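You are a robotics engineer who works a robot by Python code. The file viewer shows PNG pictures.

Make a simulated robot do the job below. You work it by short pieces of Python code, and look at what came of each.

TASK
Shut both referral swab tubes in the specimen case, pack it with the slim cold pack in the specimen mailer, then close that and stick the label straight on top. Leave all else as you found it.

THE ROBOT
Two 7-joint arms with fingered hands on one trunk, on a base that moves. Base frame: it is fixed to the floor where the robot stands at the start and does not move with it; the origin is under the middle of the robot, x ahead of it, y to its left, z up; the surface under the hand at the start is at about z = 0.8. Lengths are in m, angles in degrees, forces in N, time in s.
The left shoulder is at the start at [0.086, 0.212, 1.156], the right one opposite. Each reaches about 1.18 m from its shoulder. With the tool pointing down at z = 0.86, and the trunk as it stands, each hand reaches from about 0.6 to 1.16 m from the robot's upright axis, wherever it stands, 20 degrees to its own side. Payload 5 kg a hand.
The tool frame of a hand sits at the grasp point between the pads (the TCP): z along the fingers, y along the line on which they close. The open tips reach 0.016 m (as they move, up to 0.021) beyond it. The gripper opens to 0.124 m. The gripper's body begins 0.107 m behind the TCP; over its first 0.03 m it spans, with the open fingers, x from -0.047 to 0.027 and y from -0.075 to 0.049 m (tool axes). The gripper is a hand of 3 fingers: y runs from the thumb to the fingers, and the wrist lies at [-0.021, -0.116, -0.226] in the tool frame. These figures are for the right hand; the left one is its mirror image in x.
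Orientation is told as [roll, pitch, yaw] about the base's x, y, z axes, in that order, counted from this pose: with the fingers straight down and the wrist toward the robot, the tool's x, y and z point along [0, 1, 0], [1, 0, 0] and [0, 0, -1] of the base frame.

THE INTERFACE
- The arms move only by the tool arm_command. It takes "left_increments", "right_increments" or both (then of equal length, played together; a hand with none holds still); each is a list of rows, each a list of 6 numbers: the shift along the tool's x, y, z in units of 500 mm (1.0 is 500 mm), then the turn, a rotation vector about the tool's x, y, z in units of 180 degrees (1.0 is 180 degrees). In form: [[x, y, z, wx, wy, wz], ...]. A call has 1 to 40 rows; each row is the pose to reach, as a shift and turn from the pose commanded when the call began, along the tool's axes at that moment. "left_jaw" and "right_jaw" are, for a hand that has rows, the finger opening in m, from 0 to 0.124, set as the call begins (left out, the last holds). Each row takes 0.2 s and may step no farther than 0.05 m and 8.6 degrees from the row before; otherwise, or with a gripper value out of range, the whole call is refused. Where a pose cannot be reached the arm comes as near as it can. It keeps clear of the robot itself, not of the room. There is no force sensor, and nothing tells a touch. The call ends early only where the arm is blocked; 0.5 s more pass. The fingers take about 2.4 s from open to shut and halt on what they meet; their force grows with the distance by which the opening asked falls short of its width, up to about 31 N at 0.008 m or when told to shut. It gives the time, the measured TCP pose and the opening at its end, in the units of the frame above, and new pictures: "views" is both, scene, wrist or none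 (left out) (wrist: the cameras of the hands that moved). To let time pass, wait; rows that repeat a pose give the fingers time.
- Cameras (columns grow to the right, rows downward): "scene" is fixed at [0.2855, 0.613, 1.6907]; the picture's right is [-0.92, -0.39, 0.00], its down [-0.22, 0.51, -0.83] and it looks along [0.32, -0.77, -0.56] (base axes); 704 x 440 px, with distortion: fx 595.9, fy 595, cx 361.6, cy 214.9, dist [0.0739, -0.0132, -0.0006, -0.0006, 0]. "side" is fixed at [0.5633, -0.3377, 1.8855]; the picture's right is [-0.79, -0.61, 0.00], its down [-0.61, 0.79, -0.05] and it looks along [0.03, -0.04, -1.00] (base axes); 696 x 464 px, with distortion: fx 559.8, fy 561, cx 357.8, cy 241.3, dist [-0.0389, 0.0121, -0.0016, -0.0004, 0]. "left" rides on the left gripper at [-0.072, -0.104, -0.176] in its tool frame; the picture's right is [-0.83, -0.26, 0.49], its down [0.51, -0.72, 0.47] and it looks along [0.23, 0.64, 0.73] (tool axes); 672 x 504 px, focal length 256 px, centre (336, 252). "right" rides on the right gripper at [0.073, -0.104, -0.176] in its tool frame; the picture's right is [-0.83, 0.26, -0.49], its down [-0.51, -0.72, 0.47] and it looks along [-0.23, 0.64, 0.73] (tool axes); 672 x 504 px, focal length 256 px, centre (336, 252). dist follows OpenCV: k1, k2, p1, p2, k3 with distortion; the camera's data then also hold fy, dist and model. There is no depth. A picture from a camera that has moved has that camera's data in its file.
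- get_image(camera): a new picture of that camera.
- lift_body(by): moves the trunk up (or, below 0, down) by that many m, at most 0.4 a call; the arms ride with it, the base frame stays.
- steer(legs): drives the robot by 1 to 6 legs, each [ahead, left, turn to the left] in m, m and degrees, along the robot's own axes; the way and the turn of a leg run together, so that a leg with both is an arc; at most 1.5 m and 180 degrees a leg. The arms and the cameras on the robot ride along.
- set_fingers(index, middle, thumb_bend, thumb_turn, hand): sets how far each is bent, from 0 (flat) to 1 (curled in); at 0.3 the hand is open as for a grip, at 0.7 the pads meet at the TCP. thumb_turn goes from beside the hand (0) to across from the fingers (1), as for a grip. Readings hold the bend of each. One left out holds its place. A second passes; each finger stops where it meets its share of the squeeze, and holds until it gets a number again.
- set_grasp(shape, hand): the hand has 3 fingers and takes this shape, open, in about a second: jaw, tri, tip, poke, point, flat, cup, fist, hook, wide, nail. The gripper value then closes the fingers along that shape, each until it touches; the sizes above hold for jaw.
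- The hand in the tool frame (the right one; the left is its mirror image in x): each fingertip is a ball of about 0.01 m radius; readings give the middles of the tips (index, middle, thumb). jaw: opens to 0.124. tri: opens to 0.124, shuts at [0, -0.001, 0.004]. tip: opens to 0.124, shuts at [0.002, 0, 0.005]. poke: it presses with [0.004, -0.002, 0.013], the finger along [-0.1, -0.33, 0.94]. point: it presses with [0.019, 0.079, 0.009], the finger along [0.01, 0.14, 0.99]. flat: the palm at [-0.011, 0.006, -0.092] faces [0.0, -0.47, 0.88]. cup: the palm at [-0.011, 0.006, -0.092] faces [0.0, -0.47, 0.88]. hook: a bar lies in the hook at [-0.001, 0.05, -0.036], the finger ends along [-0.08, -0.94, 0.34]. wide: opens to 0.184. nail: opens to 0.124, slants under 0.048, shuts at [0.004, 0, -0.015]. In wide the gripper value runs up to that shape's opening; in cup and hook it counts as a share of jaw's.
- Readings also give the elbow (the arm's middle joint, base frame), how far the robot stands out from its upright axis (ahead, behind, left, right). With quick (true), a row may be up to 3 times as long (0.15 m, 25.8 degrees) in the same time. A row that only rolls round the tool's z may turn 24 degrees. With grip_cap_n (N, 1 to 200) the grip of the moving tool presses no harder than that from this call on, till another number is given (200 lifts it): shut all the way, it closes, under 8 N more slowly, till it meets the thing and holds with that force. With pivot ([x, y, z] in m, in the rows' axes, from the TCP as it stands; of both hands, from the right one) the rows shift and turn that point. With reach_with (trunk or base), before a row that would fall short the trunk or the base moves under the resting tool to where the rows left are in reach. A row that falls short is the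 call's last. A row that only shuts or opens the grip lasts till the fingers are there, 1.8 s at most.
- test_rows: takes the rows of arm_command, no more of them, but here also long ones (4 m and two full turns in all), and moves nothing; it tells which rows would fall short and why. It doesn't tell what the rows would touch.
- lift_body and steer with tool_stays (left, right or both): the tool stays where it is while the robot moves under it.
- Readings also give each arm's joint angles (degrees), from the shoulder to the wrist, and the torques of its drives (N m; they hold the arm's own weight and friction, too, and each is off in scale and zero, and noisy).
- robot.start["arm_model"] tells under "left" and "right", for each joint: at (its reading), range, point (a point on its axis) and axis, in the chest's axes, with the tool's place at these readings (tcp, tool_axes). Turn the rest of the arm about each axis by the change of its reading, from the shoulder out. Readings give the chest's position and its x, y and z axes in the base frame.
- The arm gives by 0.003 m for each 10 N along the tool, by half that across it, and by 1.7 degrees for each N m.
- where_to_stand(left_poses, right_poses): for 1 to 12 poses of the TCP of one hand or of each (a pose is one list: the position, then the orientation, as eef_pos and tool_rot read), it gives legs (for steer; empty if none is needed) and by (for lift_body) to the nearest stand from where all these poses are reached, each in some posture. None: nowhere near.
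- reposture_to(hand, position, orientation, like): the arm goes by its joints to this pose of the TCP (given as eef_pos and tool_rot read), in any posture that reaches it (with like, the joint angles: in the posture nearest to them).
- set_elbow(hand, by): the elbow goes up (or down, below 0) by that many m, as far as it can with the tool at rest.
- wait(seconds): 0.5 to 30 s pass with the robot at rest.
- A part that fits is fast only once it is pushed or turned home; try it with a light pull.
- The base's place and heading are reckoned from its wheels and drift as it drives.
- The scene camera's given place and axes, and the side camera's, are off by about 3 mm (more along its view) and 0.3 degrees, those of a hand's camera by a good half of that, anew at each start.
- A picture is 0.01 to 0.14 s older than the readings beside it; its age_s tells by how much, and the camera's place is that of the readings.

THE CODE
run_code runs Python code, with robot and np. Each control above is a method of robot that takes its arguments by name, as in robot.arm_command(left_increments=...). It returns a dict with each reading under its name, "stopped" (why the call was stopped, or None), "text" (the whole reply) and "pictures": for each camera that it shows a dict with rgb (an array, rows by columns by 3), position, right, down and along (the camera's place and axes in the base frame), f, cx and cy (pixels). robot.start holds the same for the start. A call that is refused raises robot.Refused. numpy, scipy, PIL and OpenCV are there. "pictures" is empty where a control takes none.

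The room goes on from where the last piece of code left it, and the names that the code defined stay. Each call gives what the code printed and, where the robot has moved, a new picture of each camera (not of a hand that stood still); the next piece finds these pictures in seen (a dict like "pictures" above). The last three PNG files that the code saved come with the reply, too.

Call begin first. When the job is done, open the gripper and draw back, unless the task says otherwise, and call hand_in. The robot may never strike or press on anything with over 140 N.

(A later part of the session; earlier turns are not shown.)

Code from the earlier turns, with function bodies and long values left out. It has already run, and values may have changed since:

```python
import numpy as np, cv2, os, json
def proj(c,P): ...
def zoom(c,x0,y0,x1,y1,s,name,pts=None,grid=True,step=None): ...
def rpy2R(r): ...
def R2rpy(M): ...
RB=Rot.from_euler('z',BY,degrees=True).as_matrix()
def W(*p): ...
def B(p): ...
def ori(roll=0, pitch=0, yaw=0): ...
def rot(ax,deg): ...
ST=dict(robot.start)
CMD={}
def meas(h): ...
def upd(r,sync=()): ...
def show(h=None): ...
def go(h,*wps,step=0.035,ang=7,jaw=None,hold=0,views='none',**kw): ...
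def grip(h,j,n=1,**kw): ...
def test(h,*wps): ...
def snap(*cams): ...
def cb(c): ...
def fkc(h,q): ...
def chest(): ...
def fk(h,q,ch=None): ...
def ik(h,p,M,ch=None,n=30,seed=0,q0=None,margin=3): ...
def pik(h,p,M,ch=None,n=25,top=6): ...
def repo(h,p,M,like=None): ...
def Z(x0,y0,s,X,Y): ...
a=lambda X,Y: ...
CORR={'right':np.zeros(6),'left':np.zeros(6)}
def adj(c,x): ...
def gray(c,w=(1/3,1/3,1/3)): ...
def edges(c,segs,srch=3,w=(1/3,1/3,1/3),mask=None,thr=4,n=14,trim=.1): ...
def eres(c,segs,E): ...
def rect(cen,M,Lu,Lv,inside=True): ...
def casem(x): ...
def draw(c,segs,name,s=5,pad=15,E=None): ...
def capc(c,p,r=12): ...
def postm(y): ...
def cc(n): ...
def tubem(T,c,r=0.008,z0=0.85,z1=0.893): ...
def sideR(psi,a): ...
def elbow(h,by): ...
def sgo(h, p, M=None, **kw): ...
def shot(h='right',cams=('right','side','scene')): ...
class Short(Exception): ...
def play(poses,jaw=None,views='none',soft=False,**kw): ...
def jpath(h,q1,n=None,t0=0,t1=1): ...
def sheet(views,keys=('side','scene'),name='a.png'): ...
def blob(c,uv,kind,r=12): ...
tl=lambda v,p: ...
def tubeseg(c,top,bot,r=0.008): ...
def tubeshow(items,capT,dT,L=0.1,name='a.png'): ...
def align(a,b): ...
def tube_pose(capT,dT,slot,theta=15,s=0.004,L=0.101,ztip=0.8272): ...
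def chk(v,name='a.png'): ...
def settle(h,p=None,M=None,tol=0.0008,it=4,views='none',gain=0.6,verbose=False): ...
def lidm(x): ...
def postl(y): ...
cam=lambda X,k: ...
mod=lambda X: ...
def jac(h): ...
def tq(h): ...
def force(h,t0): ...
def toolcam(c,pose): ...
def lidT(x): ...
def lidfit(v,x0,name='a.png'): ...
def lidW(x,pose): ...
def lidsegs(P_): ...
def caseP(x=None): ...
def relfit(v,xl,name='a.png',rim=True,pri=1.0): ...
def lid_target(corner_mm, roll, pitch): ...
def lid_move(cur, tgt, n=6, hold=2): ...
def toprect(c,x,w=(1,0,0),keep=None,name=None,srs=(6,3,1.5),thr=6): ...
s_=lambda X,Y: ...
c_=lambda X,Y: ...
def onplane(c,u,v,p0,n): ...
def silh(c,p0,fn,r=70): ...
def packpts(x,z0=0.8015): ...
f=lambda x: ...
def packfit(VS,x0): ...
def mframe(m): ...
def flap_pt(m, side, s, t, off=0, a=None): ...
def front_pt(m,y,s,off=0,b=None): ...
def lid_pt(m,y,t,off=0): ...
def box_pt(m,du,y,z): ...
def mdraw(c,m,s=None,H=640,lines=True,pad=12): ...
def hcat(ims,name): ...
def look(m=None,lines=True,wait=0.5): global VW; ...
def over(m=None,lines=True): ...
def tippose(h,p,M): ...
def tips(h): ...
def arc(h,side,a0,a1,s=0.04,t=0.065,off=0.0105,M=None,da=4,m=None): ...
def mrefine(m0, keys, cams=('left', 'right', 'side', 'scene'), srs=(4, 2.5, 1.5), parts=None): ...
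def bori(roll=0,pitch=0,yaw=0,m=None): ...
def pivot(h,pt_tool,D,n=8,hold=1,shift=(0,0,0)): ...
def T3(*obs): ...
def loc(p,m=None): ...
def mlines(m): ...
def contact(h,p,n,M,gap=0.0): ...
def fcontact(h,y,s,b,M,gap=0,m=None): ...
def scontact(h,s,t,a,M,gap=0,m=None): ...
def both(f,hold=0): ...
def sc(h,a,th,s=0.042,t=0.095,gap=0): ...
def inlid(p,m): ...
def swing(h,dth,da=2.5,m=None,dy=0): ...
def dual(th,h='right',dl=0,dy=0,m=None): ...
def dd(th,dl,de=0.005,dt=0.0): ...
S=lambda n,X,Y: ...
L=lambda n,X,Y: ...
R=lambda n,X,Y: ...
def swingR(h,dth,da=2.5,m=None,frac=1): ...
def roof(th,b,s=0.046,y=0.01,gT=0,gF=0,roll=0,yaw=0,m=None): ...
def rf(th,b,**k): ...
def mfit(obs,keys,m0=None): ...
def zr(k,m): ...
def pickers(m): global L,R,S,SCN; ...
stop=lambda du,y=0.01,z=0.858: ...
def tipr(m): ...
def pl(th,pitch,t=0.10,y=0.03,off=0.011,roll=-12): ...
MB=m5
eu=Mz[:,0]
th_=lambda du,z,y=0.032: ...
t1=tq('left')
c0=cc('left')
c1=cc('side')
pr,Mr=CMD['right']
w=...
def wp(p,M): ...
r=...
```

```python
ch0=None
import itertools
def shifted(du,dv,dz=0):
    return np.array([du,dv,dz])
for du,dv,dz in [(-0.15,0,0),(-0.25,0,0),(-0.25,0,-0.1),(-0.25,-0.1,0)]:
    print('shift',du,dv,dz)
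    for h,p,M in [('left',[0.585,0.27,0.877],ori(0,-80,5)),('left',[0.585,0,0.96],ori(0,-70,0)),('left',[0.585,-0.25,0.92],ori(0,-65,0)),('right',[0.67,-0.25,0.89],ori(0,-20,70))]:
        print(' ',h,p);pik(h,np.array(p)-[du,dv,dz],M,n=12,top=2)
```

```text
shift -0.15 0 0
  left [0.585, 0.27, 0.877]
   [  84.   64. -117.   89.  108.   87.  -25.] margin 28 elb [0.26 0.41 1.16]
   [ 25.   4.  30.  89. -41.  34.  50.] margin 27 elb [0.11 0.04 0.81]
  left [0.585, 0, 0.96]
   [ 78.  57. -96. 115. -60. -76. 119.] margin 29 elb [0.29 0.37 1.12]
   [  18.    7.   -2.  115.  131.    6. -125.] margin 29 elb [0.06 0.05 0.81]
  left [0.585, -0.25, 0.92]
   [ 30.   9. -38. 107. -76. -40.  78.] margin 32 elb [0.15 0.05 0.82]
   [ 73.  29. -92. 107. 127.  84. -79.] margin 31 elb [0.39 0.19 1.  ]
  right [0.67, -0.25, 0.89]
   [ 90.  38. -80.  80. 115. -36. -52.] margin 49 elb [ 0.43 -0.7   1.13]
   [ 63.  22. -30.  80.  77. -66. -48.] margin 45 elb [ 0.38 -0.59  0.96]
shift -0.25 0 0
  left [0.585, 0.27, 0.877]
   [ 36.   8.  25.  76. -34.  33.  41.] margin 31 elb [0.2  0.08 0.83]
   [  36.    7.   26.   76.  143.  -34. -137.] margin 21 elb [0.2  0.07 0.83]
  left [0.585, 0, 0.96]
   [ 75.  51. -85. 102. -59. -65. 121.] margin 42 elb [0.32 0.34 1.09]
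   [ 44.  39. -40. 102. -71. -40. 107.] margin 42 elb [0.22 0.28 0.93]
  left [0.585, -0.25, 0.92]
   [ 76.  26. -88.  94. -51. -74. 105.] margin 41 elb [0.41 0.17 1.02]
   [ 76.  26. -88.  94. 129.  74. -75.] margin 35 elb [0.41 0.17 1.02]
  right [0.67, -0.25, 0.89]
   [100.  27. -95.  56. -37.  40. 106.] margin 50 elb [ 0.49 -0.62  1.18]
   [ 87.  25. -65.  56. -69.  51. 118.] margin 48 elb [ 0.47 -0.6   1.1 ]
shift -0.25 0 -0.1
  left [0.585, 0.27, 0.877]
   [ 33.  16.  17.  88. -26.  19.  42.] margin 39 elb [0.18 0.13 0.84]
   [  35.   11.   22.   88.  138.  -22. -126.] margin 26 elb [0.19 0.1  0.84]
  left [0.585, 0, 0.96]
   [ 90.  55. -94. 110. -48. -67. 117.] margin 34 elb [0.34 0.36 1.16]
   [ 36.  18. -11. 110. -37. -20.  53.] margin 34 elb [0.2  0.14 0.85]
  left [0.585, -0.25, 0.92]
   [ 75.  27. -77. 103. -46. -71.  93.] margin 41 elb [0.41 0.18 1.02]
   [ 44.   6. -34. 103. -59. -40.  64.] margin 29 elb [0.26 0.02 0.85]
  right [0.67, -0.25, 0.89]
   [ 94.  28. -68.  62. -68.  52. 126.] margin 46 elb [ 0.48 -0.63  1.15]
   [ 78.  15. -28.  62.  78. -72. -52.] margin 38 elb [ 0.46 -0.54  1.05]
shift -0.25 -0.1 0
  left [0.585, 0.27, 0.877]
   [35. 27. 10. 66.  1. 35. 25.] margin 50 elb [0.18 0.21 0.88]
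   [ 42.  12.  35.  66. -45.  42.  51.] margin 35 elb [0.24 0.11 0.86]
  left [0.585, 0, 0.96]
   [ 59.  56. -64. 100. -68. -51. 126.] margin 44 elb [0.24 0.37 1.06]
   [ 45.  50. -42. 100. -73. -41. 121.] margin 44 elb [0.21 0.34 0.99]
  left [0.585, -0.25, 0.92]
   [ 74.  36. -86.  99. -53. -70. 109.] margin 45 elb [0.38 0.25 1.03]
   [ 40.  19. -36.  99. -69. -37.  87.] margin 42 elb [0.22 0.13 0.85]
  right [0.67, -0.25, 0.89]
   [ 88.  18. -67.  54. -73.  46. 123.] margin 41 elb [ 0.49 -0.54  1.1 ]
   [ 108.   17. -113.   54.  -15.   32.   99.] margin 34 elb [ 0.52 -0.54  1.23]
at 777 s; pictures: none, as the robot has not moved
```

```python
def near(h,p,M,qn):
    s=ik(h,np.array(p,float),M,None,1,q0=np.array(qn,float))
    return (s[0][0].round(0),round(s[0][1]),s[0][2].round(2)) if s else None
for du,dv,dz in [(-0.25,0.15,0),(-0.25,0.15,-0.12),(-0.25,0.25,-0.12),(-0.3,0.2,-0.15)]:
    print('shift',du,dv,dz)
    for h,p,M,qn in [('left',[0.585,0.27,0.877],ori(0,-80,5),[55,50,-60,95,-70,-55,115]),('left',[0.585,0,0.96],ori(0,-70,0),[60,40,-65,95,-60,-55,110]),('left',[0.585,-0.25,0.92],ori(0,-65,0),[70,26,-80,90,-55,-70,105]),('right',[0.67,-0.25,0.89],ori(0,-20,70),[90,35,-85,70,-20,50,90]),('right',[0.67,-0.25,0.89],ori(20,0,20),[90,35,-85,90,40,-50,90])]:
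        print(' ',h,p,near(h,np.array(p)-[du,dv,dz],M,qn))
```

```text
shift -0.25 0.15 0
  left [0.585, 0.27, 0.877] (array([ 51.,  47., -59.,  84., -89., -61., 139.]), 33, array([0.24, 0.32, 0.98]))
  left [0.585, 0, 0.96] (array([ 63.,  34., -68., 100., -62., -61., 103.]), 44, array([0.33, 0.23, 0.97]))
  left [0.585, -0.25, 0.92] (array([ 79.,   9., -93.,  82., -47., -80., 104.]), 32, array([0.46, 0.03, 1.02]))
  right [0.67, -0.25, 0.89] (array([100.,  35., -95.,  52., -31.,  50.,  96.]), 50, array([ 0.46, -0.68,  1.19]))
  right [0.67, -0.25, 0.89] (array([ 95.,  38., -81.,  65.,  95., -43.,   6.]), 61, array([ 0.44, -0.7 ,  1.17]))
shift -0.25 0.15 -0.12
  left [0.585, 0.27, 0.877] (array([ 55.,  54., -57.,  98., -77., -58., 128.]), 44, array([0.24, 0.36, 1.04]))
  left [0.585, 0, 0.96] (array([ 66.,  36., -62., 110., -50., -61.,  89.]), 34, array([0.35, 0.25, 1.  ]))
  left [0.585, -0.25, 0.92] (array([ 80.,  11., -82.,  92., -44., -78.,  90.]), 34, array([0.46, 0.05, 1.03]))
  right [0.67, -0.25, 0.89] (array([103.,  39., -85.,  59., -44.,  54., 110.]), 57, array([ 0.45, -0.7 ,  1.22]))
  right [0.67, -0.25, 0.89] (array([ 98.,  40., -72.,  70.,  89., -54.,  11.]), 61, array([ 0.44, -0.71,  1.19]))
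shift -0.25 0.25 -0.12
  left [0.585, 0.27, 0.877] (array([ 56.,  46., -59., 100., -75., -60., 117.]), 44, array([0.27, 0.31, 1.  ]))
  left [0.585, 0, 0.96] (array([ 70.,  26., -67., 105., -51., -67.,  86.]), 39, array([0.4 , 0.17, 0.99]))
  left [0.585, -0.25, 0.92] (array([ 83.,  -1., -85.,  81., -43., -80.,  92.]), 22, array([ 0.47, -0.05,  1.05]))
  right [0.67, -0.25, 0.89] (array([102.,  42., -82.,  52., -42.,  63., 104.]), 50, array([ 0.44, -0.72,  1.22]))
  right [0.67, -0.25, 0.89] (array([ 98.,  45., -71.,  66.,  97., -56.,   0.]), 59, array([ 0.42, -0.74,  1.2 ]))
shift -0.3 0.2 -0.15
  left [0.585, 0.27, 0.877] (array([ 60.,  47., -56.,  95., -74., -54., 121.]), 49, array([0.28, 0.32, 1.02]))
  left [0.585, 0, 0.96] (array([ 73.,  29., -63., 102., -47., -60.,  87.]), 42, array([0.4 , 0.19, 1.01]))
  left [0.585, -0.25, 0.92] (array([ 88.,   4., -86.,  81., -37., -77.,  94.]), 27, array([ 0.5 , -0.01,  1.09]))
  right [0.67, -0.25, 0.89] (array([105.,  32., -82.,  39., -43.,  66., 104.]), 37, array([ 0.48, -0.65,  1.23]))
  right [0.67, -0.25, 0.89] (array([101.,  35., -69.,  55.,  95., -59.,  -1.]), 53, array([ 0.46, -0.68,  1.21]))
at 777 s; pictures: none, as the robot has not moved
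```

```python
r=upd(robot.steer(legs=[[-0.25,0.15,0]]),sync=('left','right'));print(r.get('stopped'),r['robot x, y, heading'],B(np.r_[r['robot x, y, heading'][:2],0]))
show('left');show('right')
w=[(np.array([0.50,0.05,1.05]),ori(-10,-30)),(np.array([0.52,0.27,1.02]),ori(0,-45,5))]
r=test('left',*w)
if 'every row' in r['text']: go('left',*w,step=0.04,hold=1)
r=upd(robot.lift_body(by=-0.1,tool_stays='both'),sync=('left','right'));print(r.get('stopped'),B(ST['chest position']))
show('left');show('right');look(MB,lines=True)
```

```text
None [-0.2574, 0.0237, -21.7] [-0.2488 -0.0701  0.    ]
left p [ 0.3107 -0.0458  0.9824] rpy [-11.8 -27.9  -0.3] err [0. 0. 0.] open 0.0575 q [96.0, 46.3, -102.9, 143.7, -3.3, -87.8, 105.9] elb [0.16 0.46 1.18]
right p [ 0.4251 -0.3149  0.9799] rpy [  0. -40.  99.] err [0. 0. 0.] open 0.004 q [94.3, 58.1, -87.3, 80.2, -17.3, 74.2, 78.3] elb [ 0.07 -0.67  1.19]
every row is in reach
left fingertips at the last pose, as now bent (base frame): [[0.609, 0.049, 1.042], [0.616, 0.071, 1.042], [0.557, 0.072, 0.989]]
None [-0.183  -0.0702  1.1945]
left p [0.5208 0.2681 1.0151] rpy [ -0.1 -45.    5.1] err [0. 0. 0.] open 0.0576 q [112.6, 76.4, -93.3, 128.1, -4.2, -57.2, 94.2] elb [-0.02  0.6   1.16]
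right p [ 0.4259 -0.3161  0.9818] rpy [ -0.1 -40.   99.1] err [0. 0. 0.] open 0.004 q [106.7, 63.2, -82.5, 88.7, -18.4, 73.4, 88.1] elb [ 0.07 -0.7   1.13]
Traceback (most recent call last):
  File "code80", line 43, in look
    snap('left','right','side','scene');VW={k:cc(k) for k in('left','right','side','scene')};over(m,lines)
                                                                                             ~~~~^^^^^^^^^
  File "code80", line 45, in over
    m=m or MB;hcat([mdraw(VW[k],m,lines=lines) for k in('side','scene')],'a.png');hcat([mdraw(VW[k],m,lines=lines) for k in('left','right')],'b.png')
                                                                                        ~~~~~^^^^^^^^^^^^^^^^^^^^^
  File "code80", line 32, in mdraw
    o=zoom(c,x0,y0,x1,y1,s,None)
  File "code2", line 26, in zoom
    o=cv2.resize(img[y0:y1,x0:x1],None,fx=s,fy=s,interpolation=cv2.INTER_CUBIC).copy()
      ~~~~~~~~~~^^^^^^^^^^^^^^^^^^^^^^^^^^^^^^^^^^^^^^^^^^^^^^^^^^^^^^^^^^^^^^^
cv2.error: OpenCV(4.12.0) /io/opencv/modules/imgproc/src/resize.cpp:4208: error: (-215:Assertion failed) !ssize.empty() in function 'resize'
at 785 s; pictures: scene, right, left, side, a.png
```

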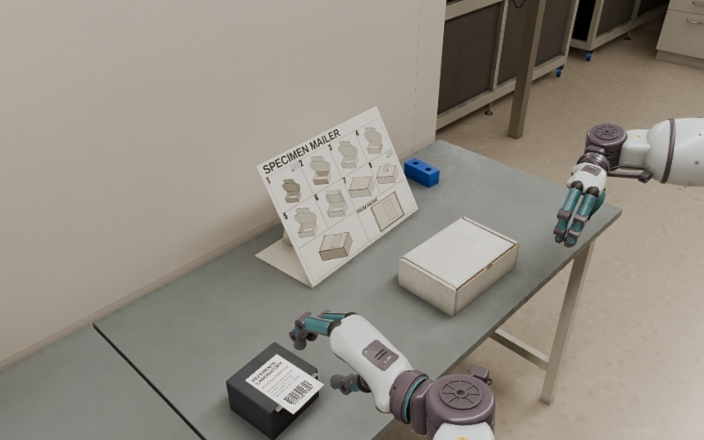

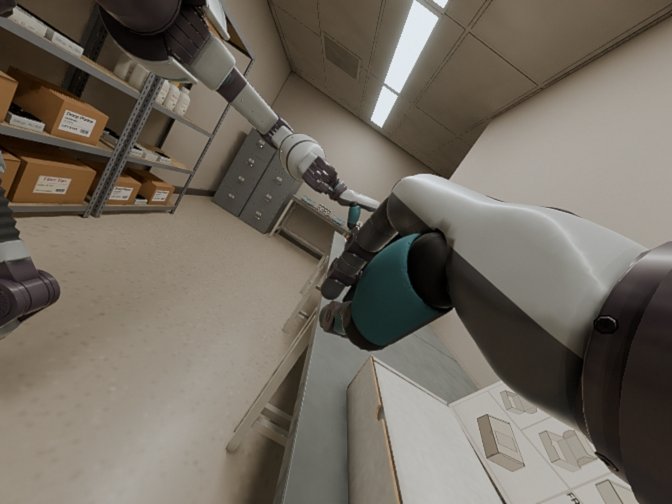

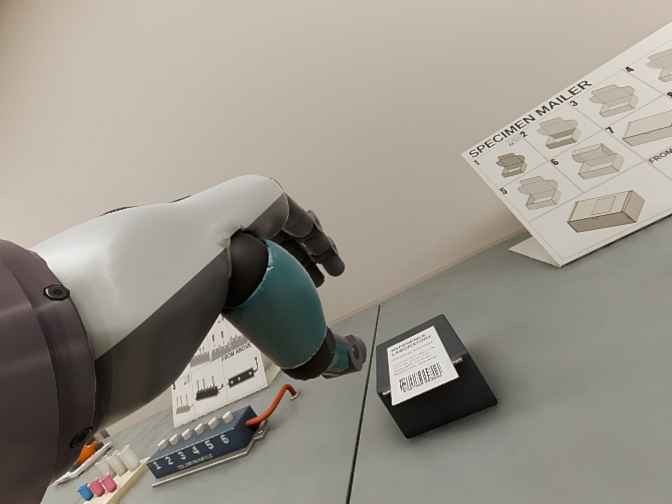

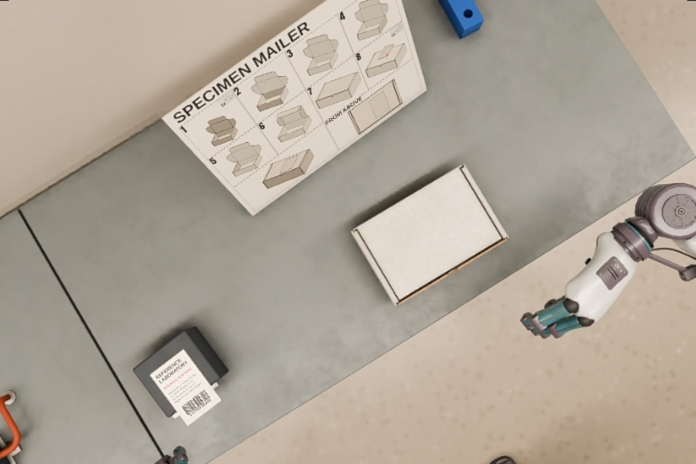

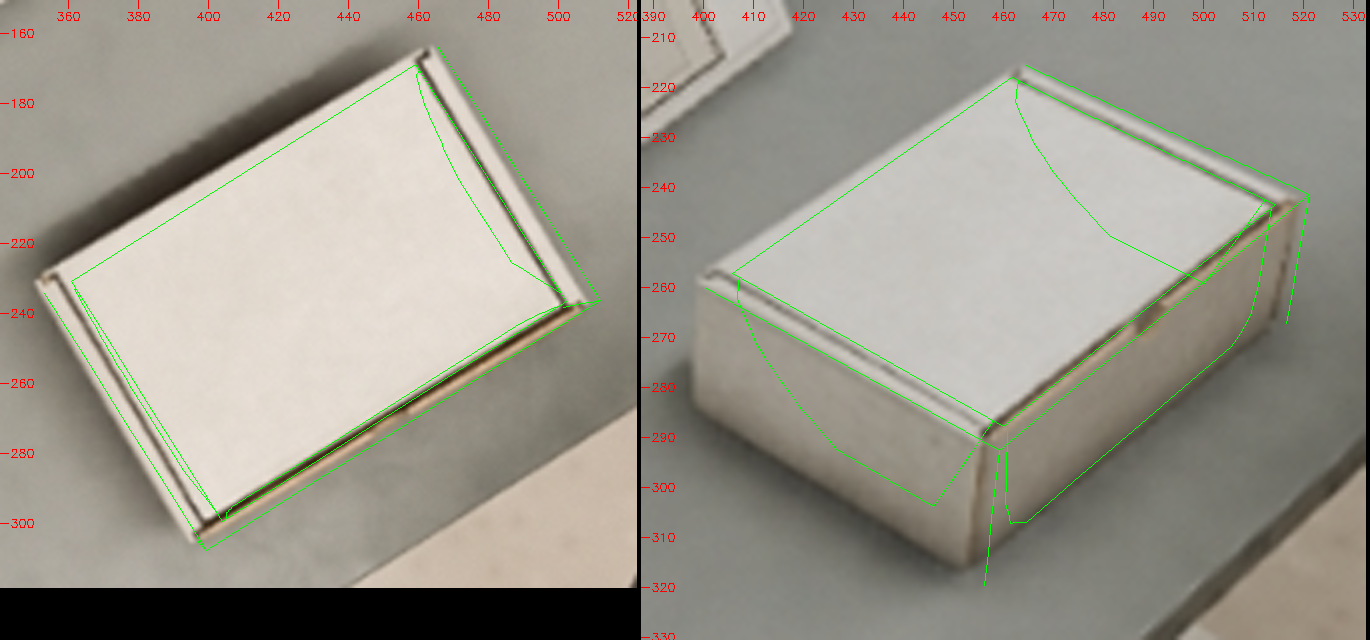

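```python
LV=[VW['left']]
for p,M in [([0.60,0.40,0.98],ori(0,-20,5)),([0.55,0.37,0.93],ori(0,-55,5)),([0.52,0.33,0.895],ori(0,-78,5))]:
    r=test('left',(np.array(p),M))
    if 'every row' not in r['text']: break
    go('left',(np.array(p),M),jaw=0.04,step=0.03,hold=1);upd(robot.wait(seconds=0.8));snap('left');LV.append(cc('left'));show('left')
LC=np.array([[0.689,0.241,0.878],[0.682,0.318,0.878],[0.568,0.307,0.878],[0.575,0.231,0.878]])
ims=[];ZL=[]
for c in LV:
    uv=proj(c,np.vstack([LC,LC-[0,0,0.03]]));x0,y0=(uv.min(0)-18).astype(int);x1,y1=(uv.max(0)+18).astype(int);s=int(min(850/(x1-x0),700/(y1-y0)));x0=max(x0,0);y0=max(y0,0)
    ims.append(zoom(c,x0,y0,x1,y1,s,None,pts=LC));ZL.append((x0,y0,s,ims[-1].shape[1]+4))
print(ZL);hcat(ims[:2],'a.png');hcat(ims[2:],'b.png')
```

```text
every row is in reach
left fingertips at the last pose, as now bent (base frame): [[0.738, 0.141, 0.988], [0.745, 0.162, 0.989], [0.67, 0.168, 0.964]]
left p [0.599  0.4001 0.9793] rpy [ -0.2 -20.4   4.9] err [-1.   0.1 -0.7] open 0.0367 q [122.2, 73.8, -95.1, 102.4, 45.6, -42.7, 55.3] elb [0.01 0.59 1.18]
every row is in reach
left fingertips at the last pose, as now bent (base frame): [[0.664, 0.134, 0.951], [0.67, 0.157, 0.951], [0.633, 0.152, 0.903]]
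left p [0.5494 0.3714 0.9297] rpy [ -0.5 -54.9   5.2] err [-0.6  1.4 -0.3] open 0.0368 q [99.0, 79.1, -93.0, 114.7, -37.3, -48.6, 120.2] elb [-0.04  0.6   1.13]
every row is in reach
left fingertips at the last pose, as now bent (base frame): [[0.612, 0.11, 0.922], [0.618, 0.134, 0.924], [0.602, 0.123, 0.865]]
left p [0.5195 0.33   0.8947] rpy [ -1.  -77.7   5.6] err [-0.5 -0.  -0.3] open 0.0368 q [86.4, 71.0, -94.8, 109.4, -68.5, -74.3, 135.9] elb [-0.    0.58  1.07]
[(np.int64(362), np.int64(308), 5, 589), (np.int64(420), np.int64(228), 4, 796), (np.int64(406), np.int64(245), 5, 844), (np.int64(368), np.int64(254), 6, 814)]
at 793 s; pictures: scene, left, side, a.png, b.png
```

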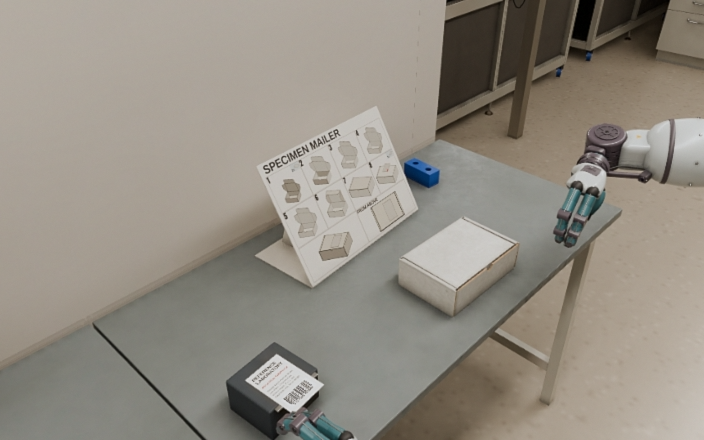

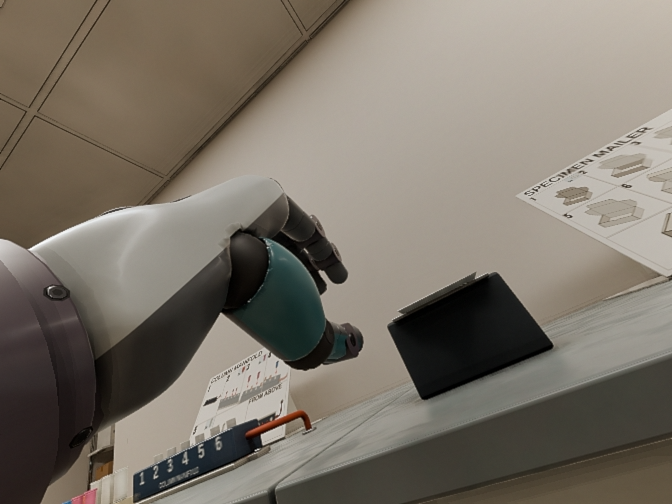

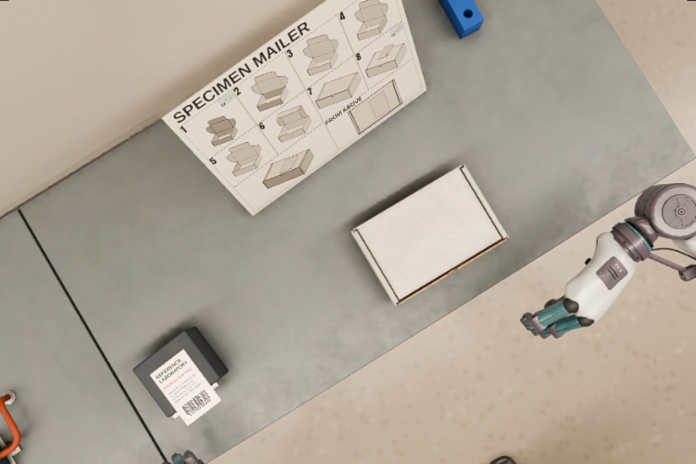

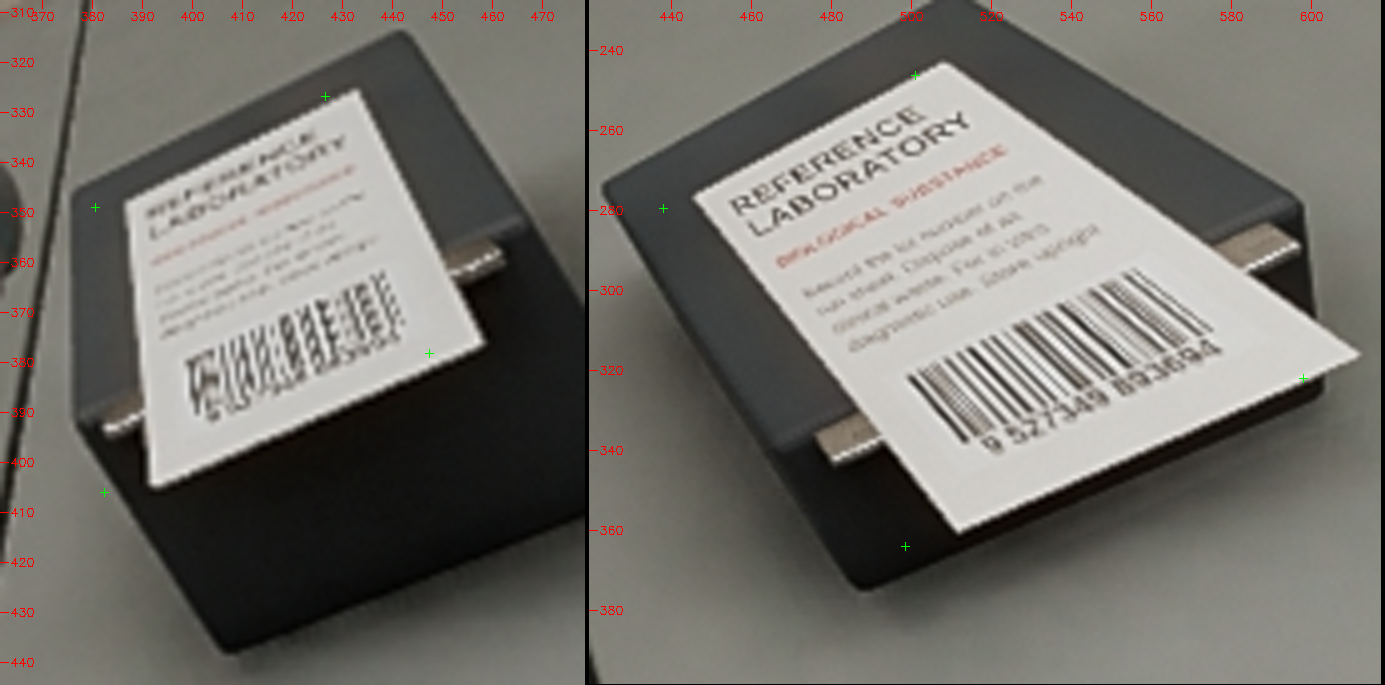

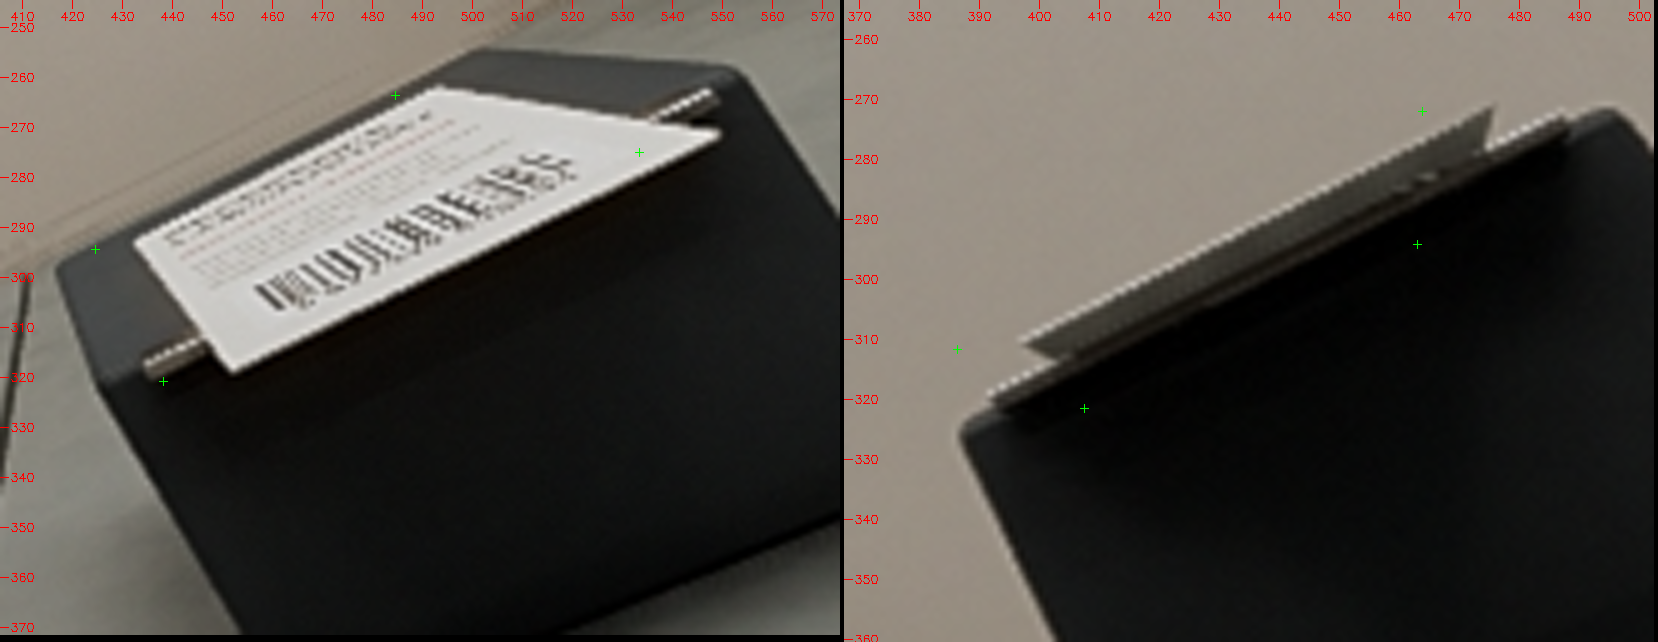

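```python
def V(i,X,Y):
    x0,y0,s,_=ZL[i];X-=ZL[i-1][3] if i%2 else 0;return (LV[i],*Z(x0,y0,s,X,Y))
LP={}
for n,obs in dict(FRt=[V(0,358,88),V(1,946,61),V(2,441,84)],FLt=[V(0,124,202),V(1,692,196),V(2,131,241)],NL=[V(0,150,489),V(1,959,534),V(2,232,376),V(3,1017,343)],NR=[V(0,487,345),V(1,1362,353),V(2,722,132),V(3,1496,105)],
  barL=[V(0,107,436),V(1,834,463),V(2,146,366),V(3,987,393)],barR=[V(0,506,258),V(1,1301,244),V(2,712,89),V(3,1565,113)]).items():
    p,e=T3(*obs);LP[n]=p;print(n,p,e.round(1))
ax=(LP['FRt']+LP['FLt']-LP['NL']-LP['NR'])/2;wd=(LP['FLt']+LP['NL']-LP['FRt']-LP['NR'])/2
print(np.linalg.norm(ax),np.degrees(np.arctan2(ax[1],ax[0])),np.linalg.norm(wd),np.degrees(np.arctan2(-wd[0],wd[1])))
# the same corners from the fixed cameras
snap('side','scene');cs,cn=cc('side'),cc('scene')
FX={}
for n,a,b in [('FRt',(352,172),(1064,112)),('FLt',(147,330),(872,271)),('NL',(376,637),(1166,479)),('NR',(579,482),(1342,307))]:
    p,e=T3((cs,*Z(125,320,6,*a)),(cn,*Z(215,335,6,b[0]-694,b[1])));FX[n]=p;print(n,p,e.round(1),(LP[n]-p).round(4))
```

```text
FRt [0.6919 0.2315 0.8752] [ 0.2 -0.3  0.2  0.1 -0.3  0.2]
FLt [0.6838 0.3095 0.8756] [-0.  -0.3 -0.2  0.3  0.2 -0.1]
NL [0.5685 0.2974 0.8746] [ 0.3  0.1 -0.6  0.8 -0.3 -0.4  0.9 -0.3]
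NR [0.5771 0.2205 0.875 ] [-0.7 -0.8 -0.7  1.2 -0.3  0.6  1.7 -1.6]
barL [0.5915 0.3113 0.8741] [-0.7 -0.7  0.   0.6 -0.2  0.3  0.9 -0.2]
barR [0.6026 0.2113 0.8737] [-1.  -1.  -0.5  1.1 -0.   0.5  1.4 -1.2]
0.11562091605556071 5.719955666379657 0.07785505586755972 6.094388837484029
FRt [0.688  0.2382 0.8821] [ 1.1  0.4 -1.1 -0.3] [ 0.0039 -0.0066 -0.0069]
FLt [0.6795 0.3149 0.8836] [ 1.2  0.4 -1.2 -0.3] [ 0.0043 -0.0055 -0.008 ]
NL [0.5651 0.3031 0.8822] [ 1.4  0.5 -1.3 -0.3] [ 0.0034 -0.0057 -0.0076]
NR [0.574  0.2288 0.8793] [ 0.6  0.2 -0.6 -0.1] [ 0.0031 -0.0083 -0.0044]
at 793 s; pictures: none, as the robot has not moved
```

```python
NE=(LP['NL']+LP['NR'])/2;NE[2]=0.875
ea=rot('z',5.9)@np.array([1,0,0.])
Mg=ori(0,-79,5.9)
thumb=NE+ea*0.0095-[0,0,0.0103]
pg=thumb-Mg@np.array([0,-0.0105,0.004])-Mg[:,0]*0.001
print(pg)
go('left',(pg-ea*0.05+[0,0,0.003],Mg),jaw=0.024,step=0.02,hold=2)
sgo('left',pg-ea*0.028,Mg,step=0.01)
print(tips('left'))
go('left',(CMD['left'][0]+ea*0.028,CMD['left'][1]),step=0.005,hold=1);upd(robot.wait(seconds=0.8));settle('left',pg,Mg)
print(meas('left')[0]-pg,tips('left'),(tips('left')-NE)@ea)
snap('left','side','scene')
hcat([zoom(cc('left'),290,200,450,380,4,None,pts=np.array([LP['NL'],LP['NR'],LP['barL'],LP['barR']])),zoom(cc('side'),125,320,260,464,4,None),zoom(cc('scene'),215,335,370,440,4,None)],'a.png')
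```

```text
[0.5804 0.2588 0.8758]
left at [0.5522 0.2562 0.8756] off [-0.4  0.3 -0.2] deg 0.14 elb [0.05 0.54 1.03] q [86.2, 61.2, -94.4, 106.0, -66.6, -78.1, 129.3]
[[0.5619 0.2487 0.8966]
 [0.5592 0.2719 0.8962]
 [0.5523 0.2563 0.8524]]
[ 0.0004 -0.0006  0.    ] [[0.5906 0.2507 0.8968]
 [0.5879 0.2739 0.8964]
 [0.581  0.2583 0.8526]] [0.0168 0.0166 0.0081]
at 803 s; pictures: scene, left, side, a.png
```

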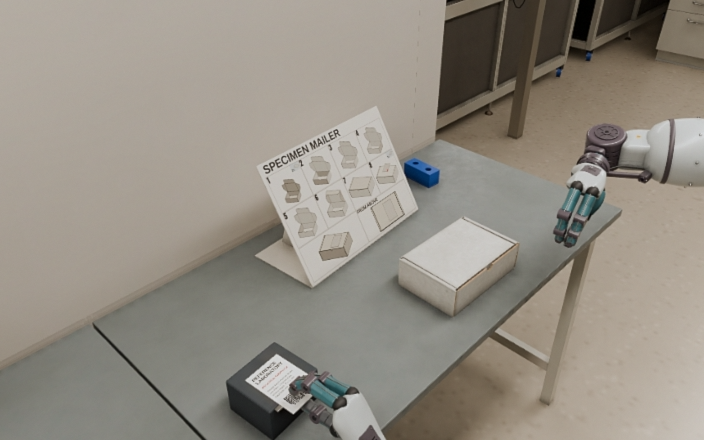

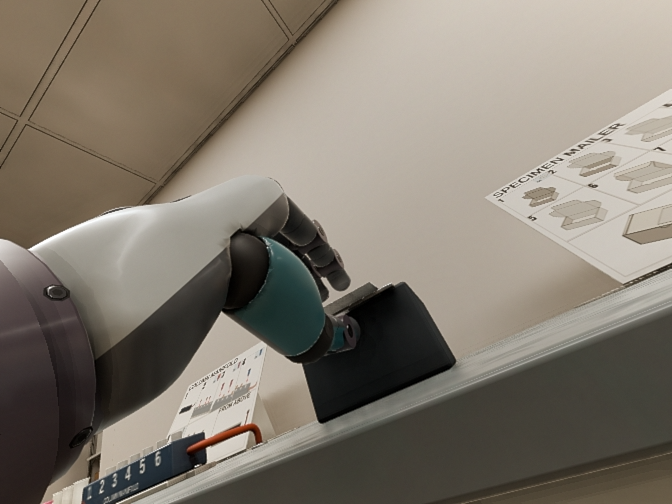

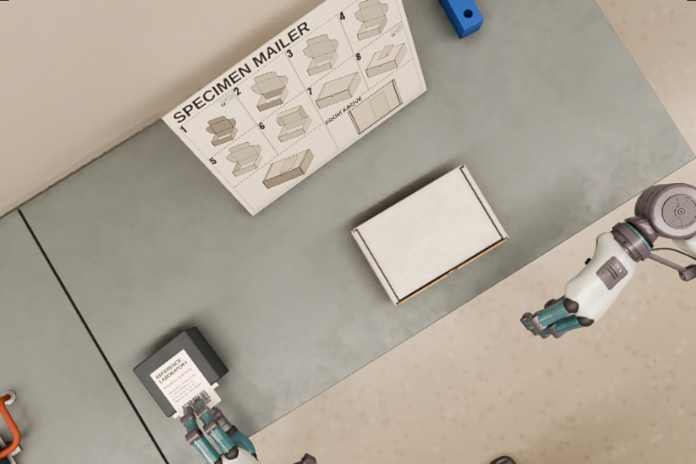

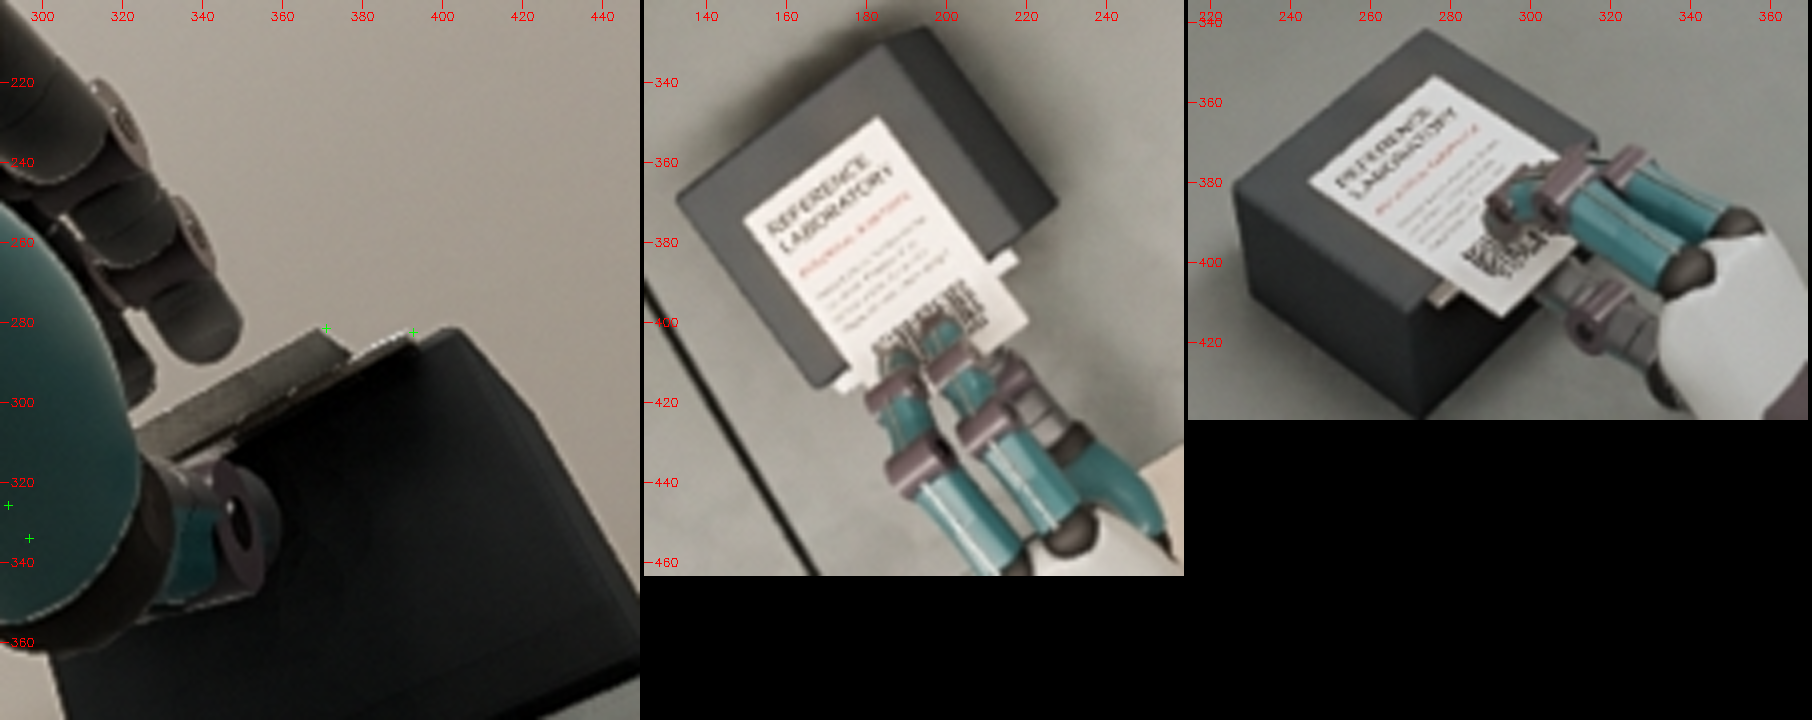

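```python
go('left',(CMD['left'][0]+ea*0.001,CMD['left'][1]),hold=0)
t1=tq('left')
grip('left',0.0,4,grip_cap_n=14)
upd(robot.wait(seconds=0.8));show('left');print(force('left',t1),tips('left'),(tips('left')-NE)@ea)
def lshot(name='a.png'):
    snap('left','side','scene')
    hcat([zoom(cc('left'),290,200,450,380,4,None),zoom(cc('side'),125,320,260,464,4,None),zoom(cc('scene'),215,320,370,440,4,None)],name)
lshot()
```

```text
left p [0.5823 0.2607 0.8766] rpy [  0.1 -79.    5.8] err [0.7 1.8 0.7] open 0.0002 q [87.5, 59.1, -94.2, 101.8, -65.9, -76.3, 130.8] elb [0.07 0.53 1.02]
[4.6202 0.5405 1.5663] [[0.5898 0.2522 0.882 ]
 [0.5872 0.2767 0.8826]
 [0.5857 0.2602 0.8673]] [0.0162 0.0161 0.013 ]
at 806 s; pictures: scene, left, side, a.png
```

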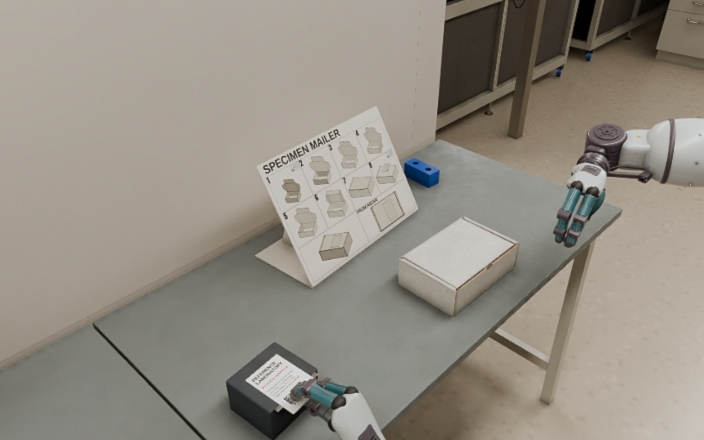

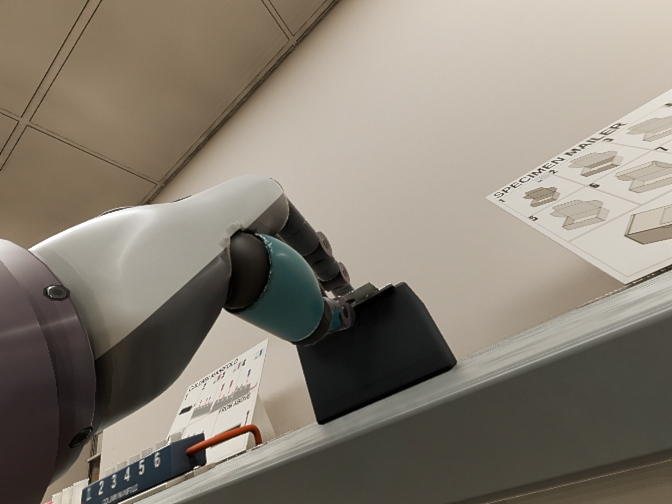

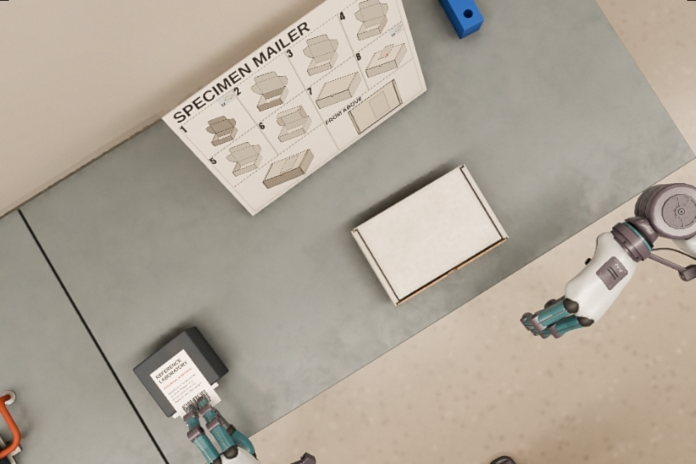

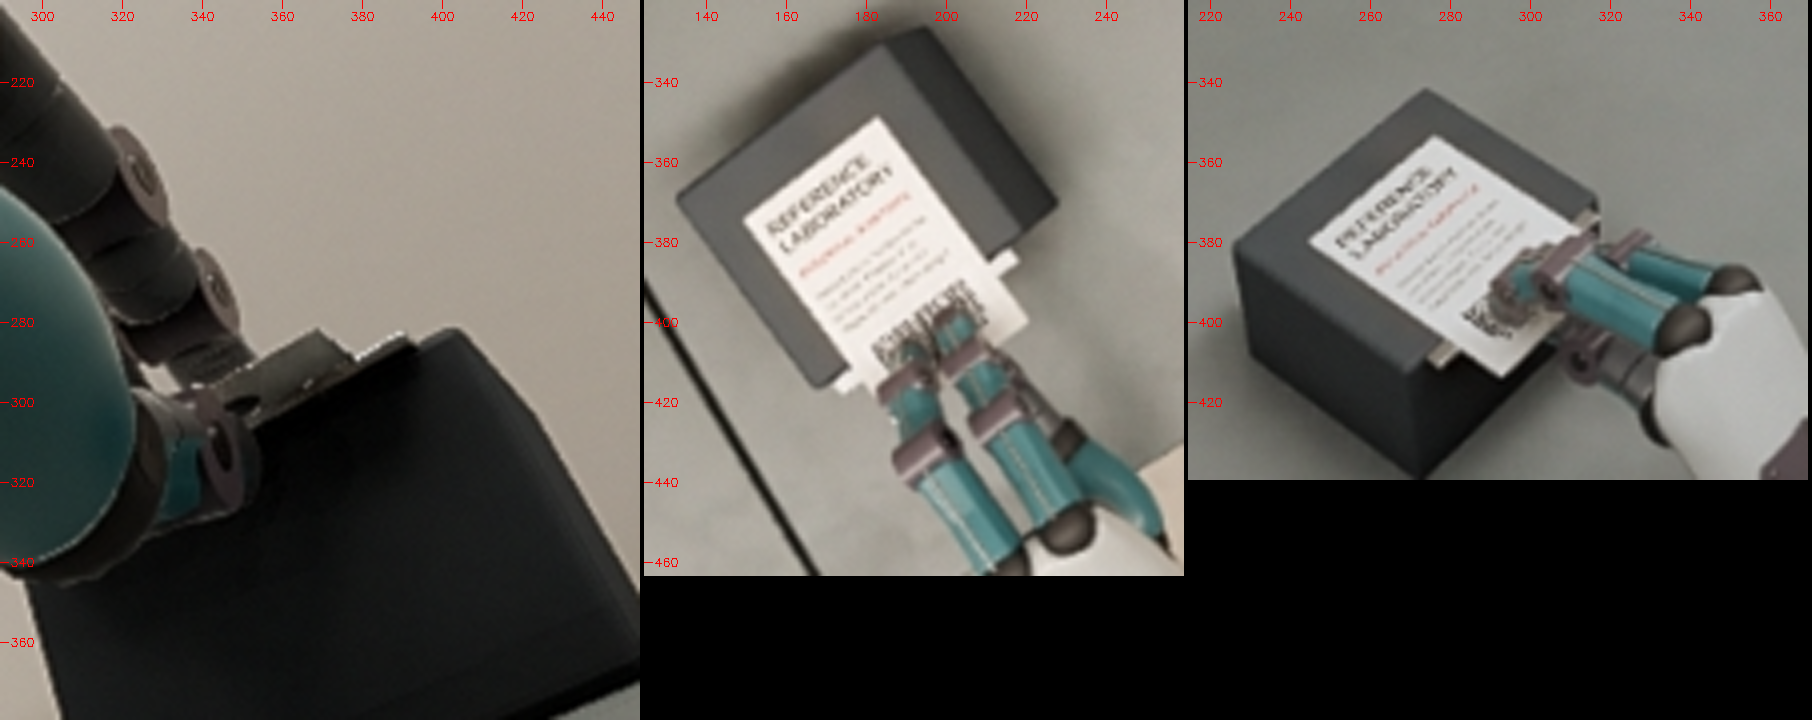

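```python
t1=tq('left');p0=CMD['left'][0].copy()
for d in ([0.002,0.004],[0.004,0.009],[0.006,0.015]):
    go('left',(p0-ea*d[0]+[0,0,d[1]],CMD['left'][1]),step=0.003,hold=1);F=force('left',t1);print(F,meas('left')[0]-p0,ST['left_fingertips'])
    if np.linalg.norm(F)>18:break
upd(robot.wait(seconds=0.5));lshot()
```

```text
[-2.7001 -1.0576 -1.4027] [-0.0017 -0.0014  0.0032] [[-0.0091, 0.0063, 0.0042], [0.0154, 0.0071, 0.0052], [-0.0009, -0.0085, 0.005]]
[-3.2054 -0.0652 -2.3782] [-0.0035 -0.0002  0.0111] [[-0.0091, 0.0063, 0.0042], [0.0154, 0.0071, 0.0052], [-0.0009, -0.0085, 0.005]]
[-2.2289 -1.2176 -1.2011] [-0.0054  0.0001  0.0158] [[-0.0091, 0.0063, 0.0042], [0.0154, 0.0071, 0.0052], [-0.0009, -0.0085, 0.005]]
at 809 s; pictures: scene, left, side, a.png
```

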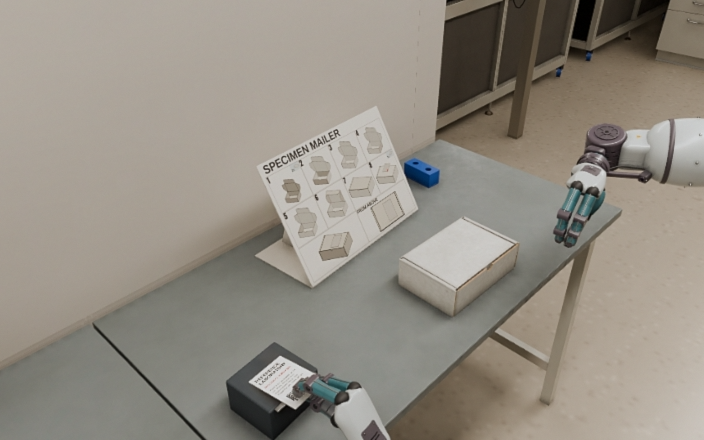

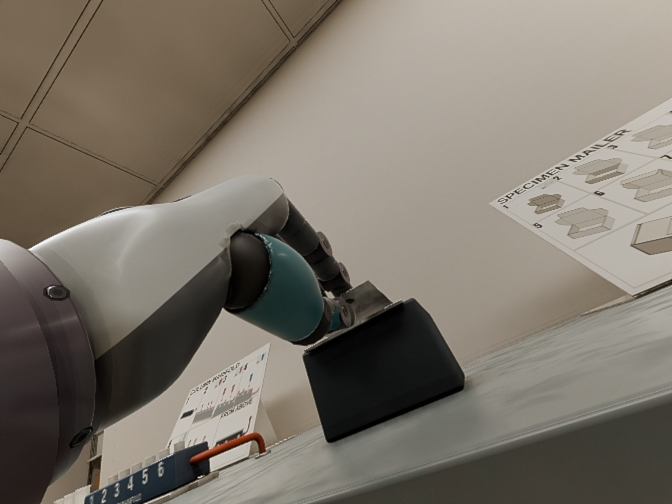

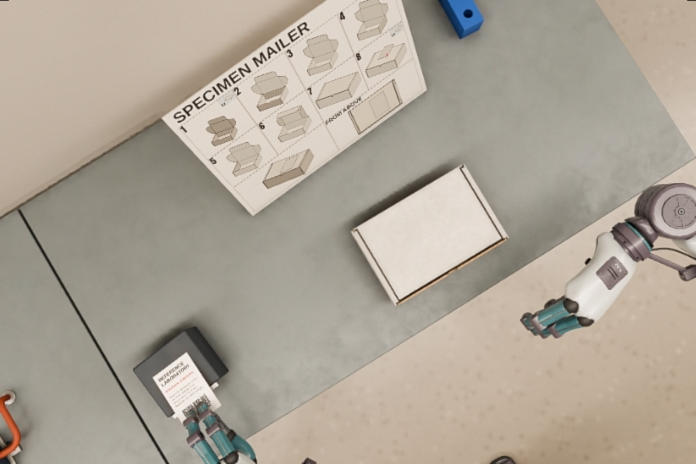

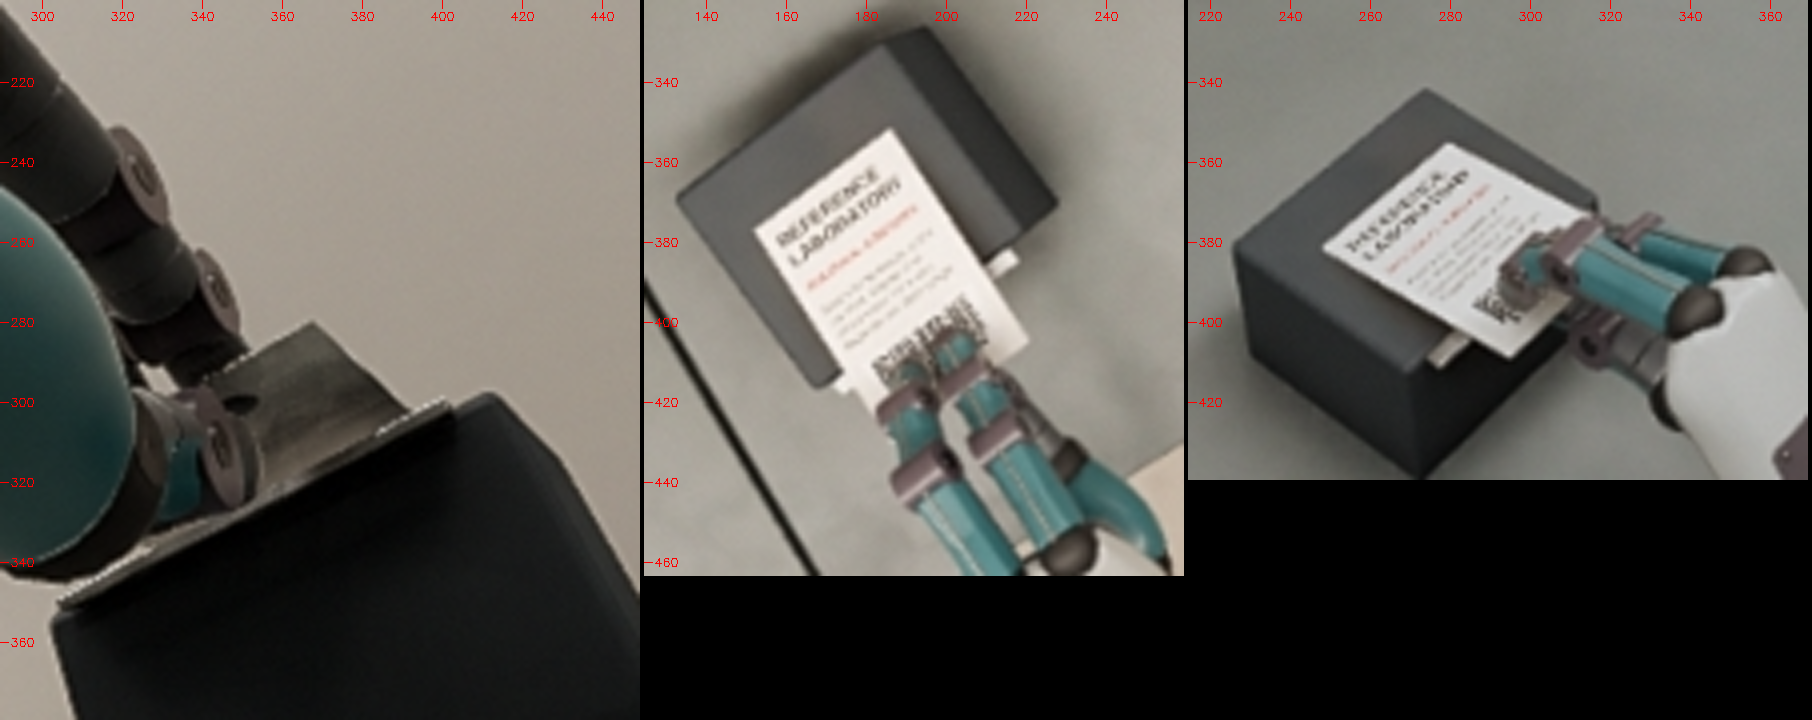

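```python
go('left',(p0-ea*0.012+[0,0,0.04],CMD['left'][1]),step=0.006)
go('left',(p0-ea*0.02+[0,-0.03,0.09],CMD['left'][1]),step=0.012,hold=1)
upd(robot.wait(seconds=1));snap('left','side','scene');show('left')
hcat([zoom(cc('left'),290,230,450,410,4,None),zoom(cc('side'),135,320,270,464,4,None),zoom(cc('scene'),230,290,385,410,4,None)],'a.png')
```

```text
left p [0.5606 0.2277 0.9661] rpy [  0.1 -79.1   5.7] err [-1.1  0.8  0.2] open 0.0002 q [91.6, 62.7, -91.5, 113.7, -59.6, -75.1, 120.8] elb [0.06 0.55 1.06]
at 813 s; pictures: scene, left, side, a.png
```

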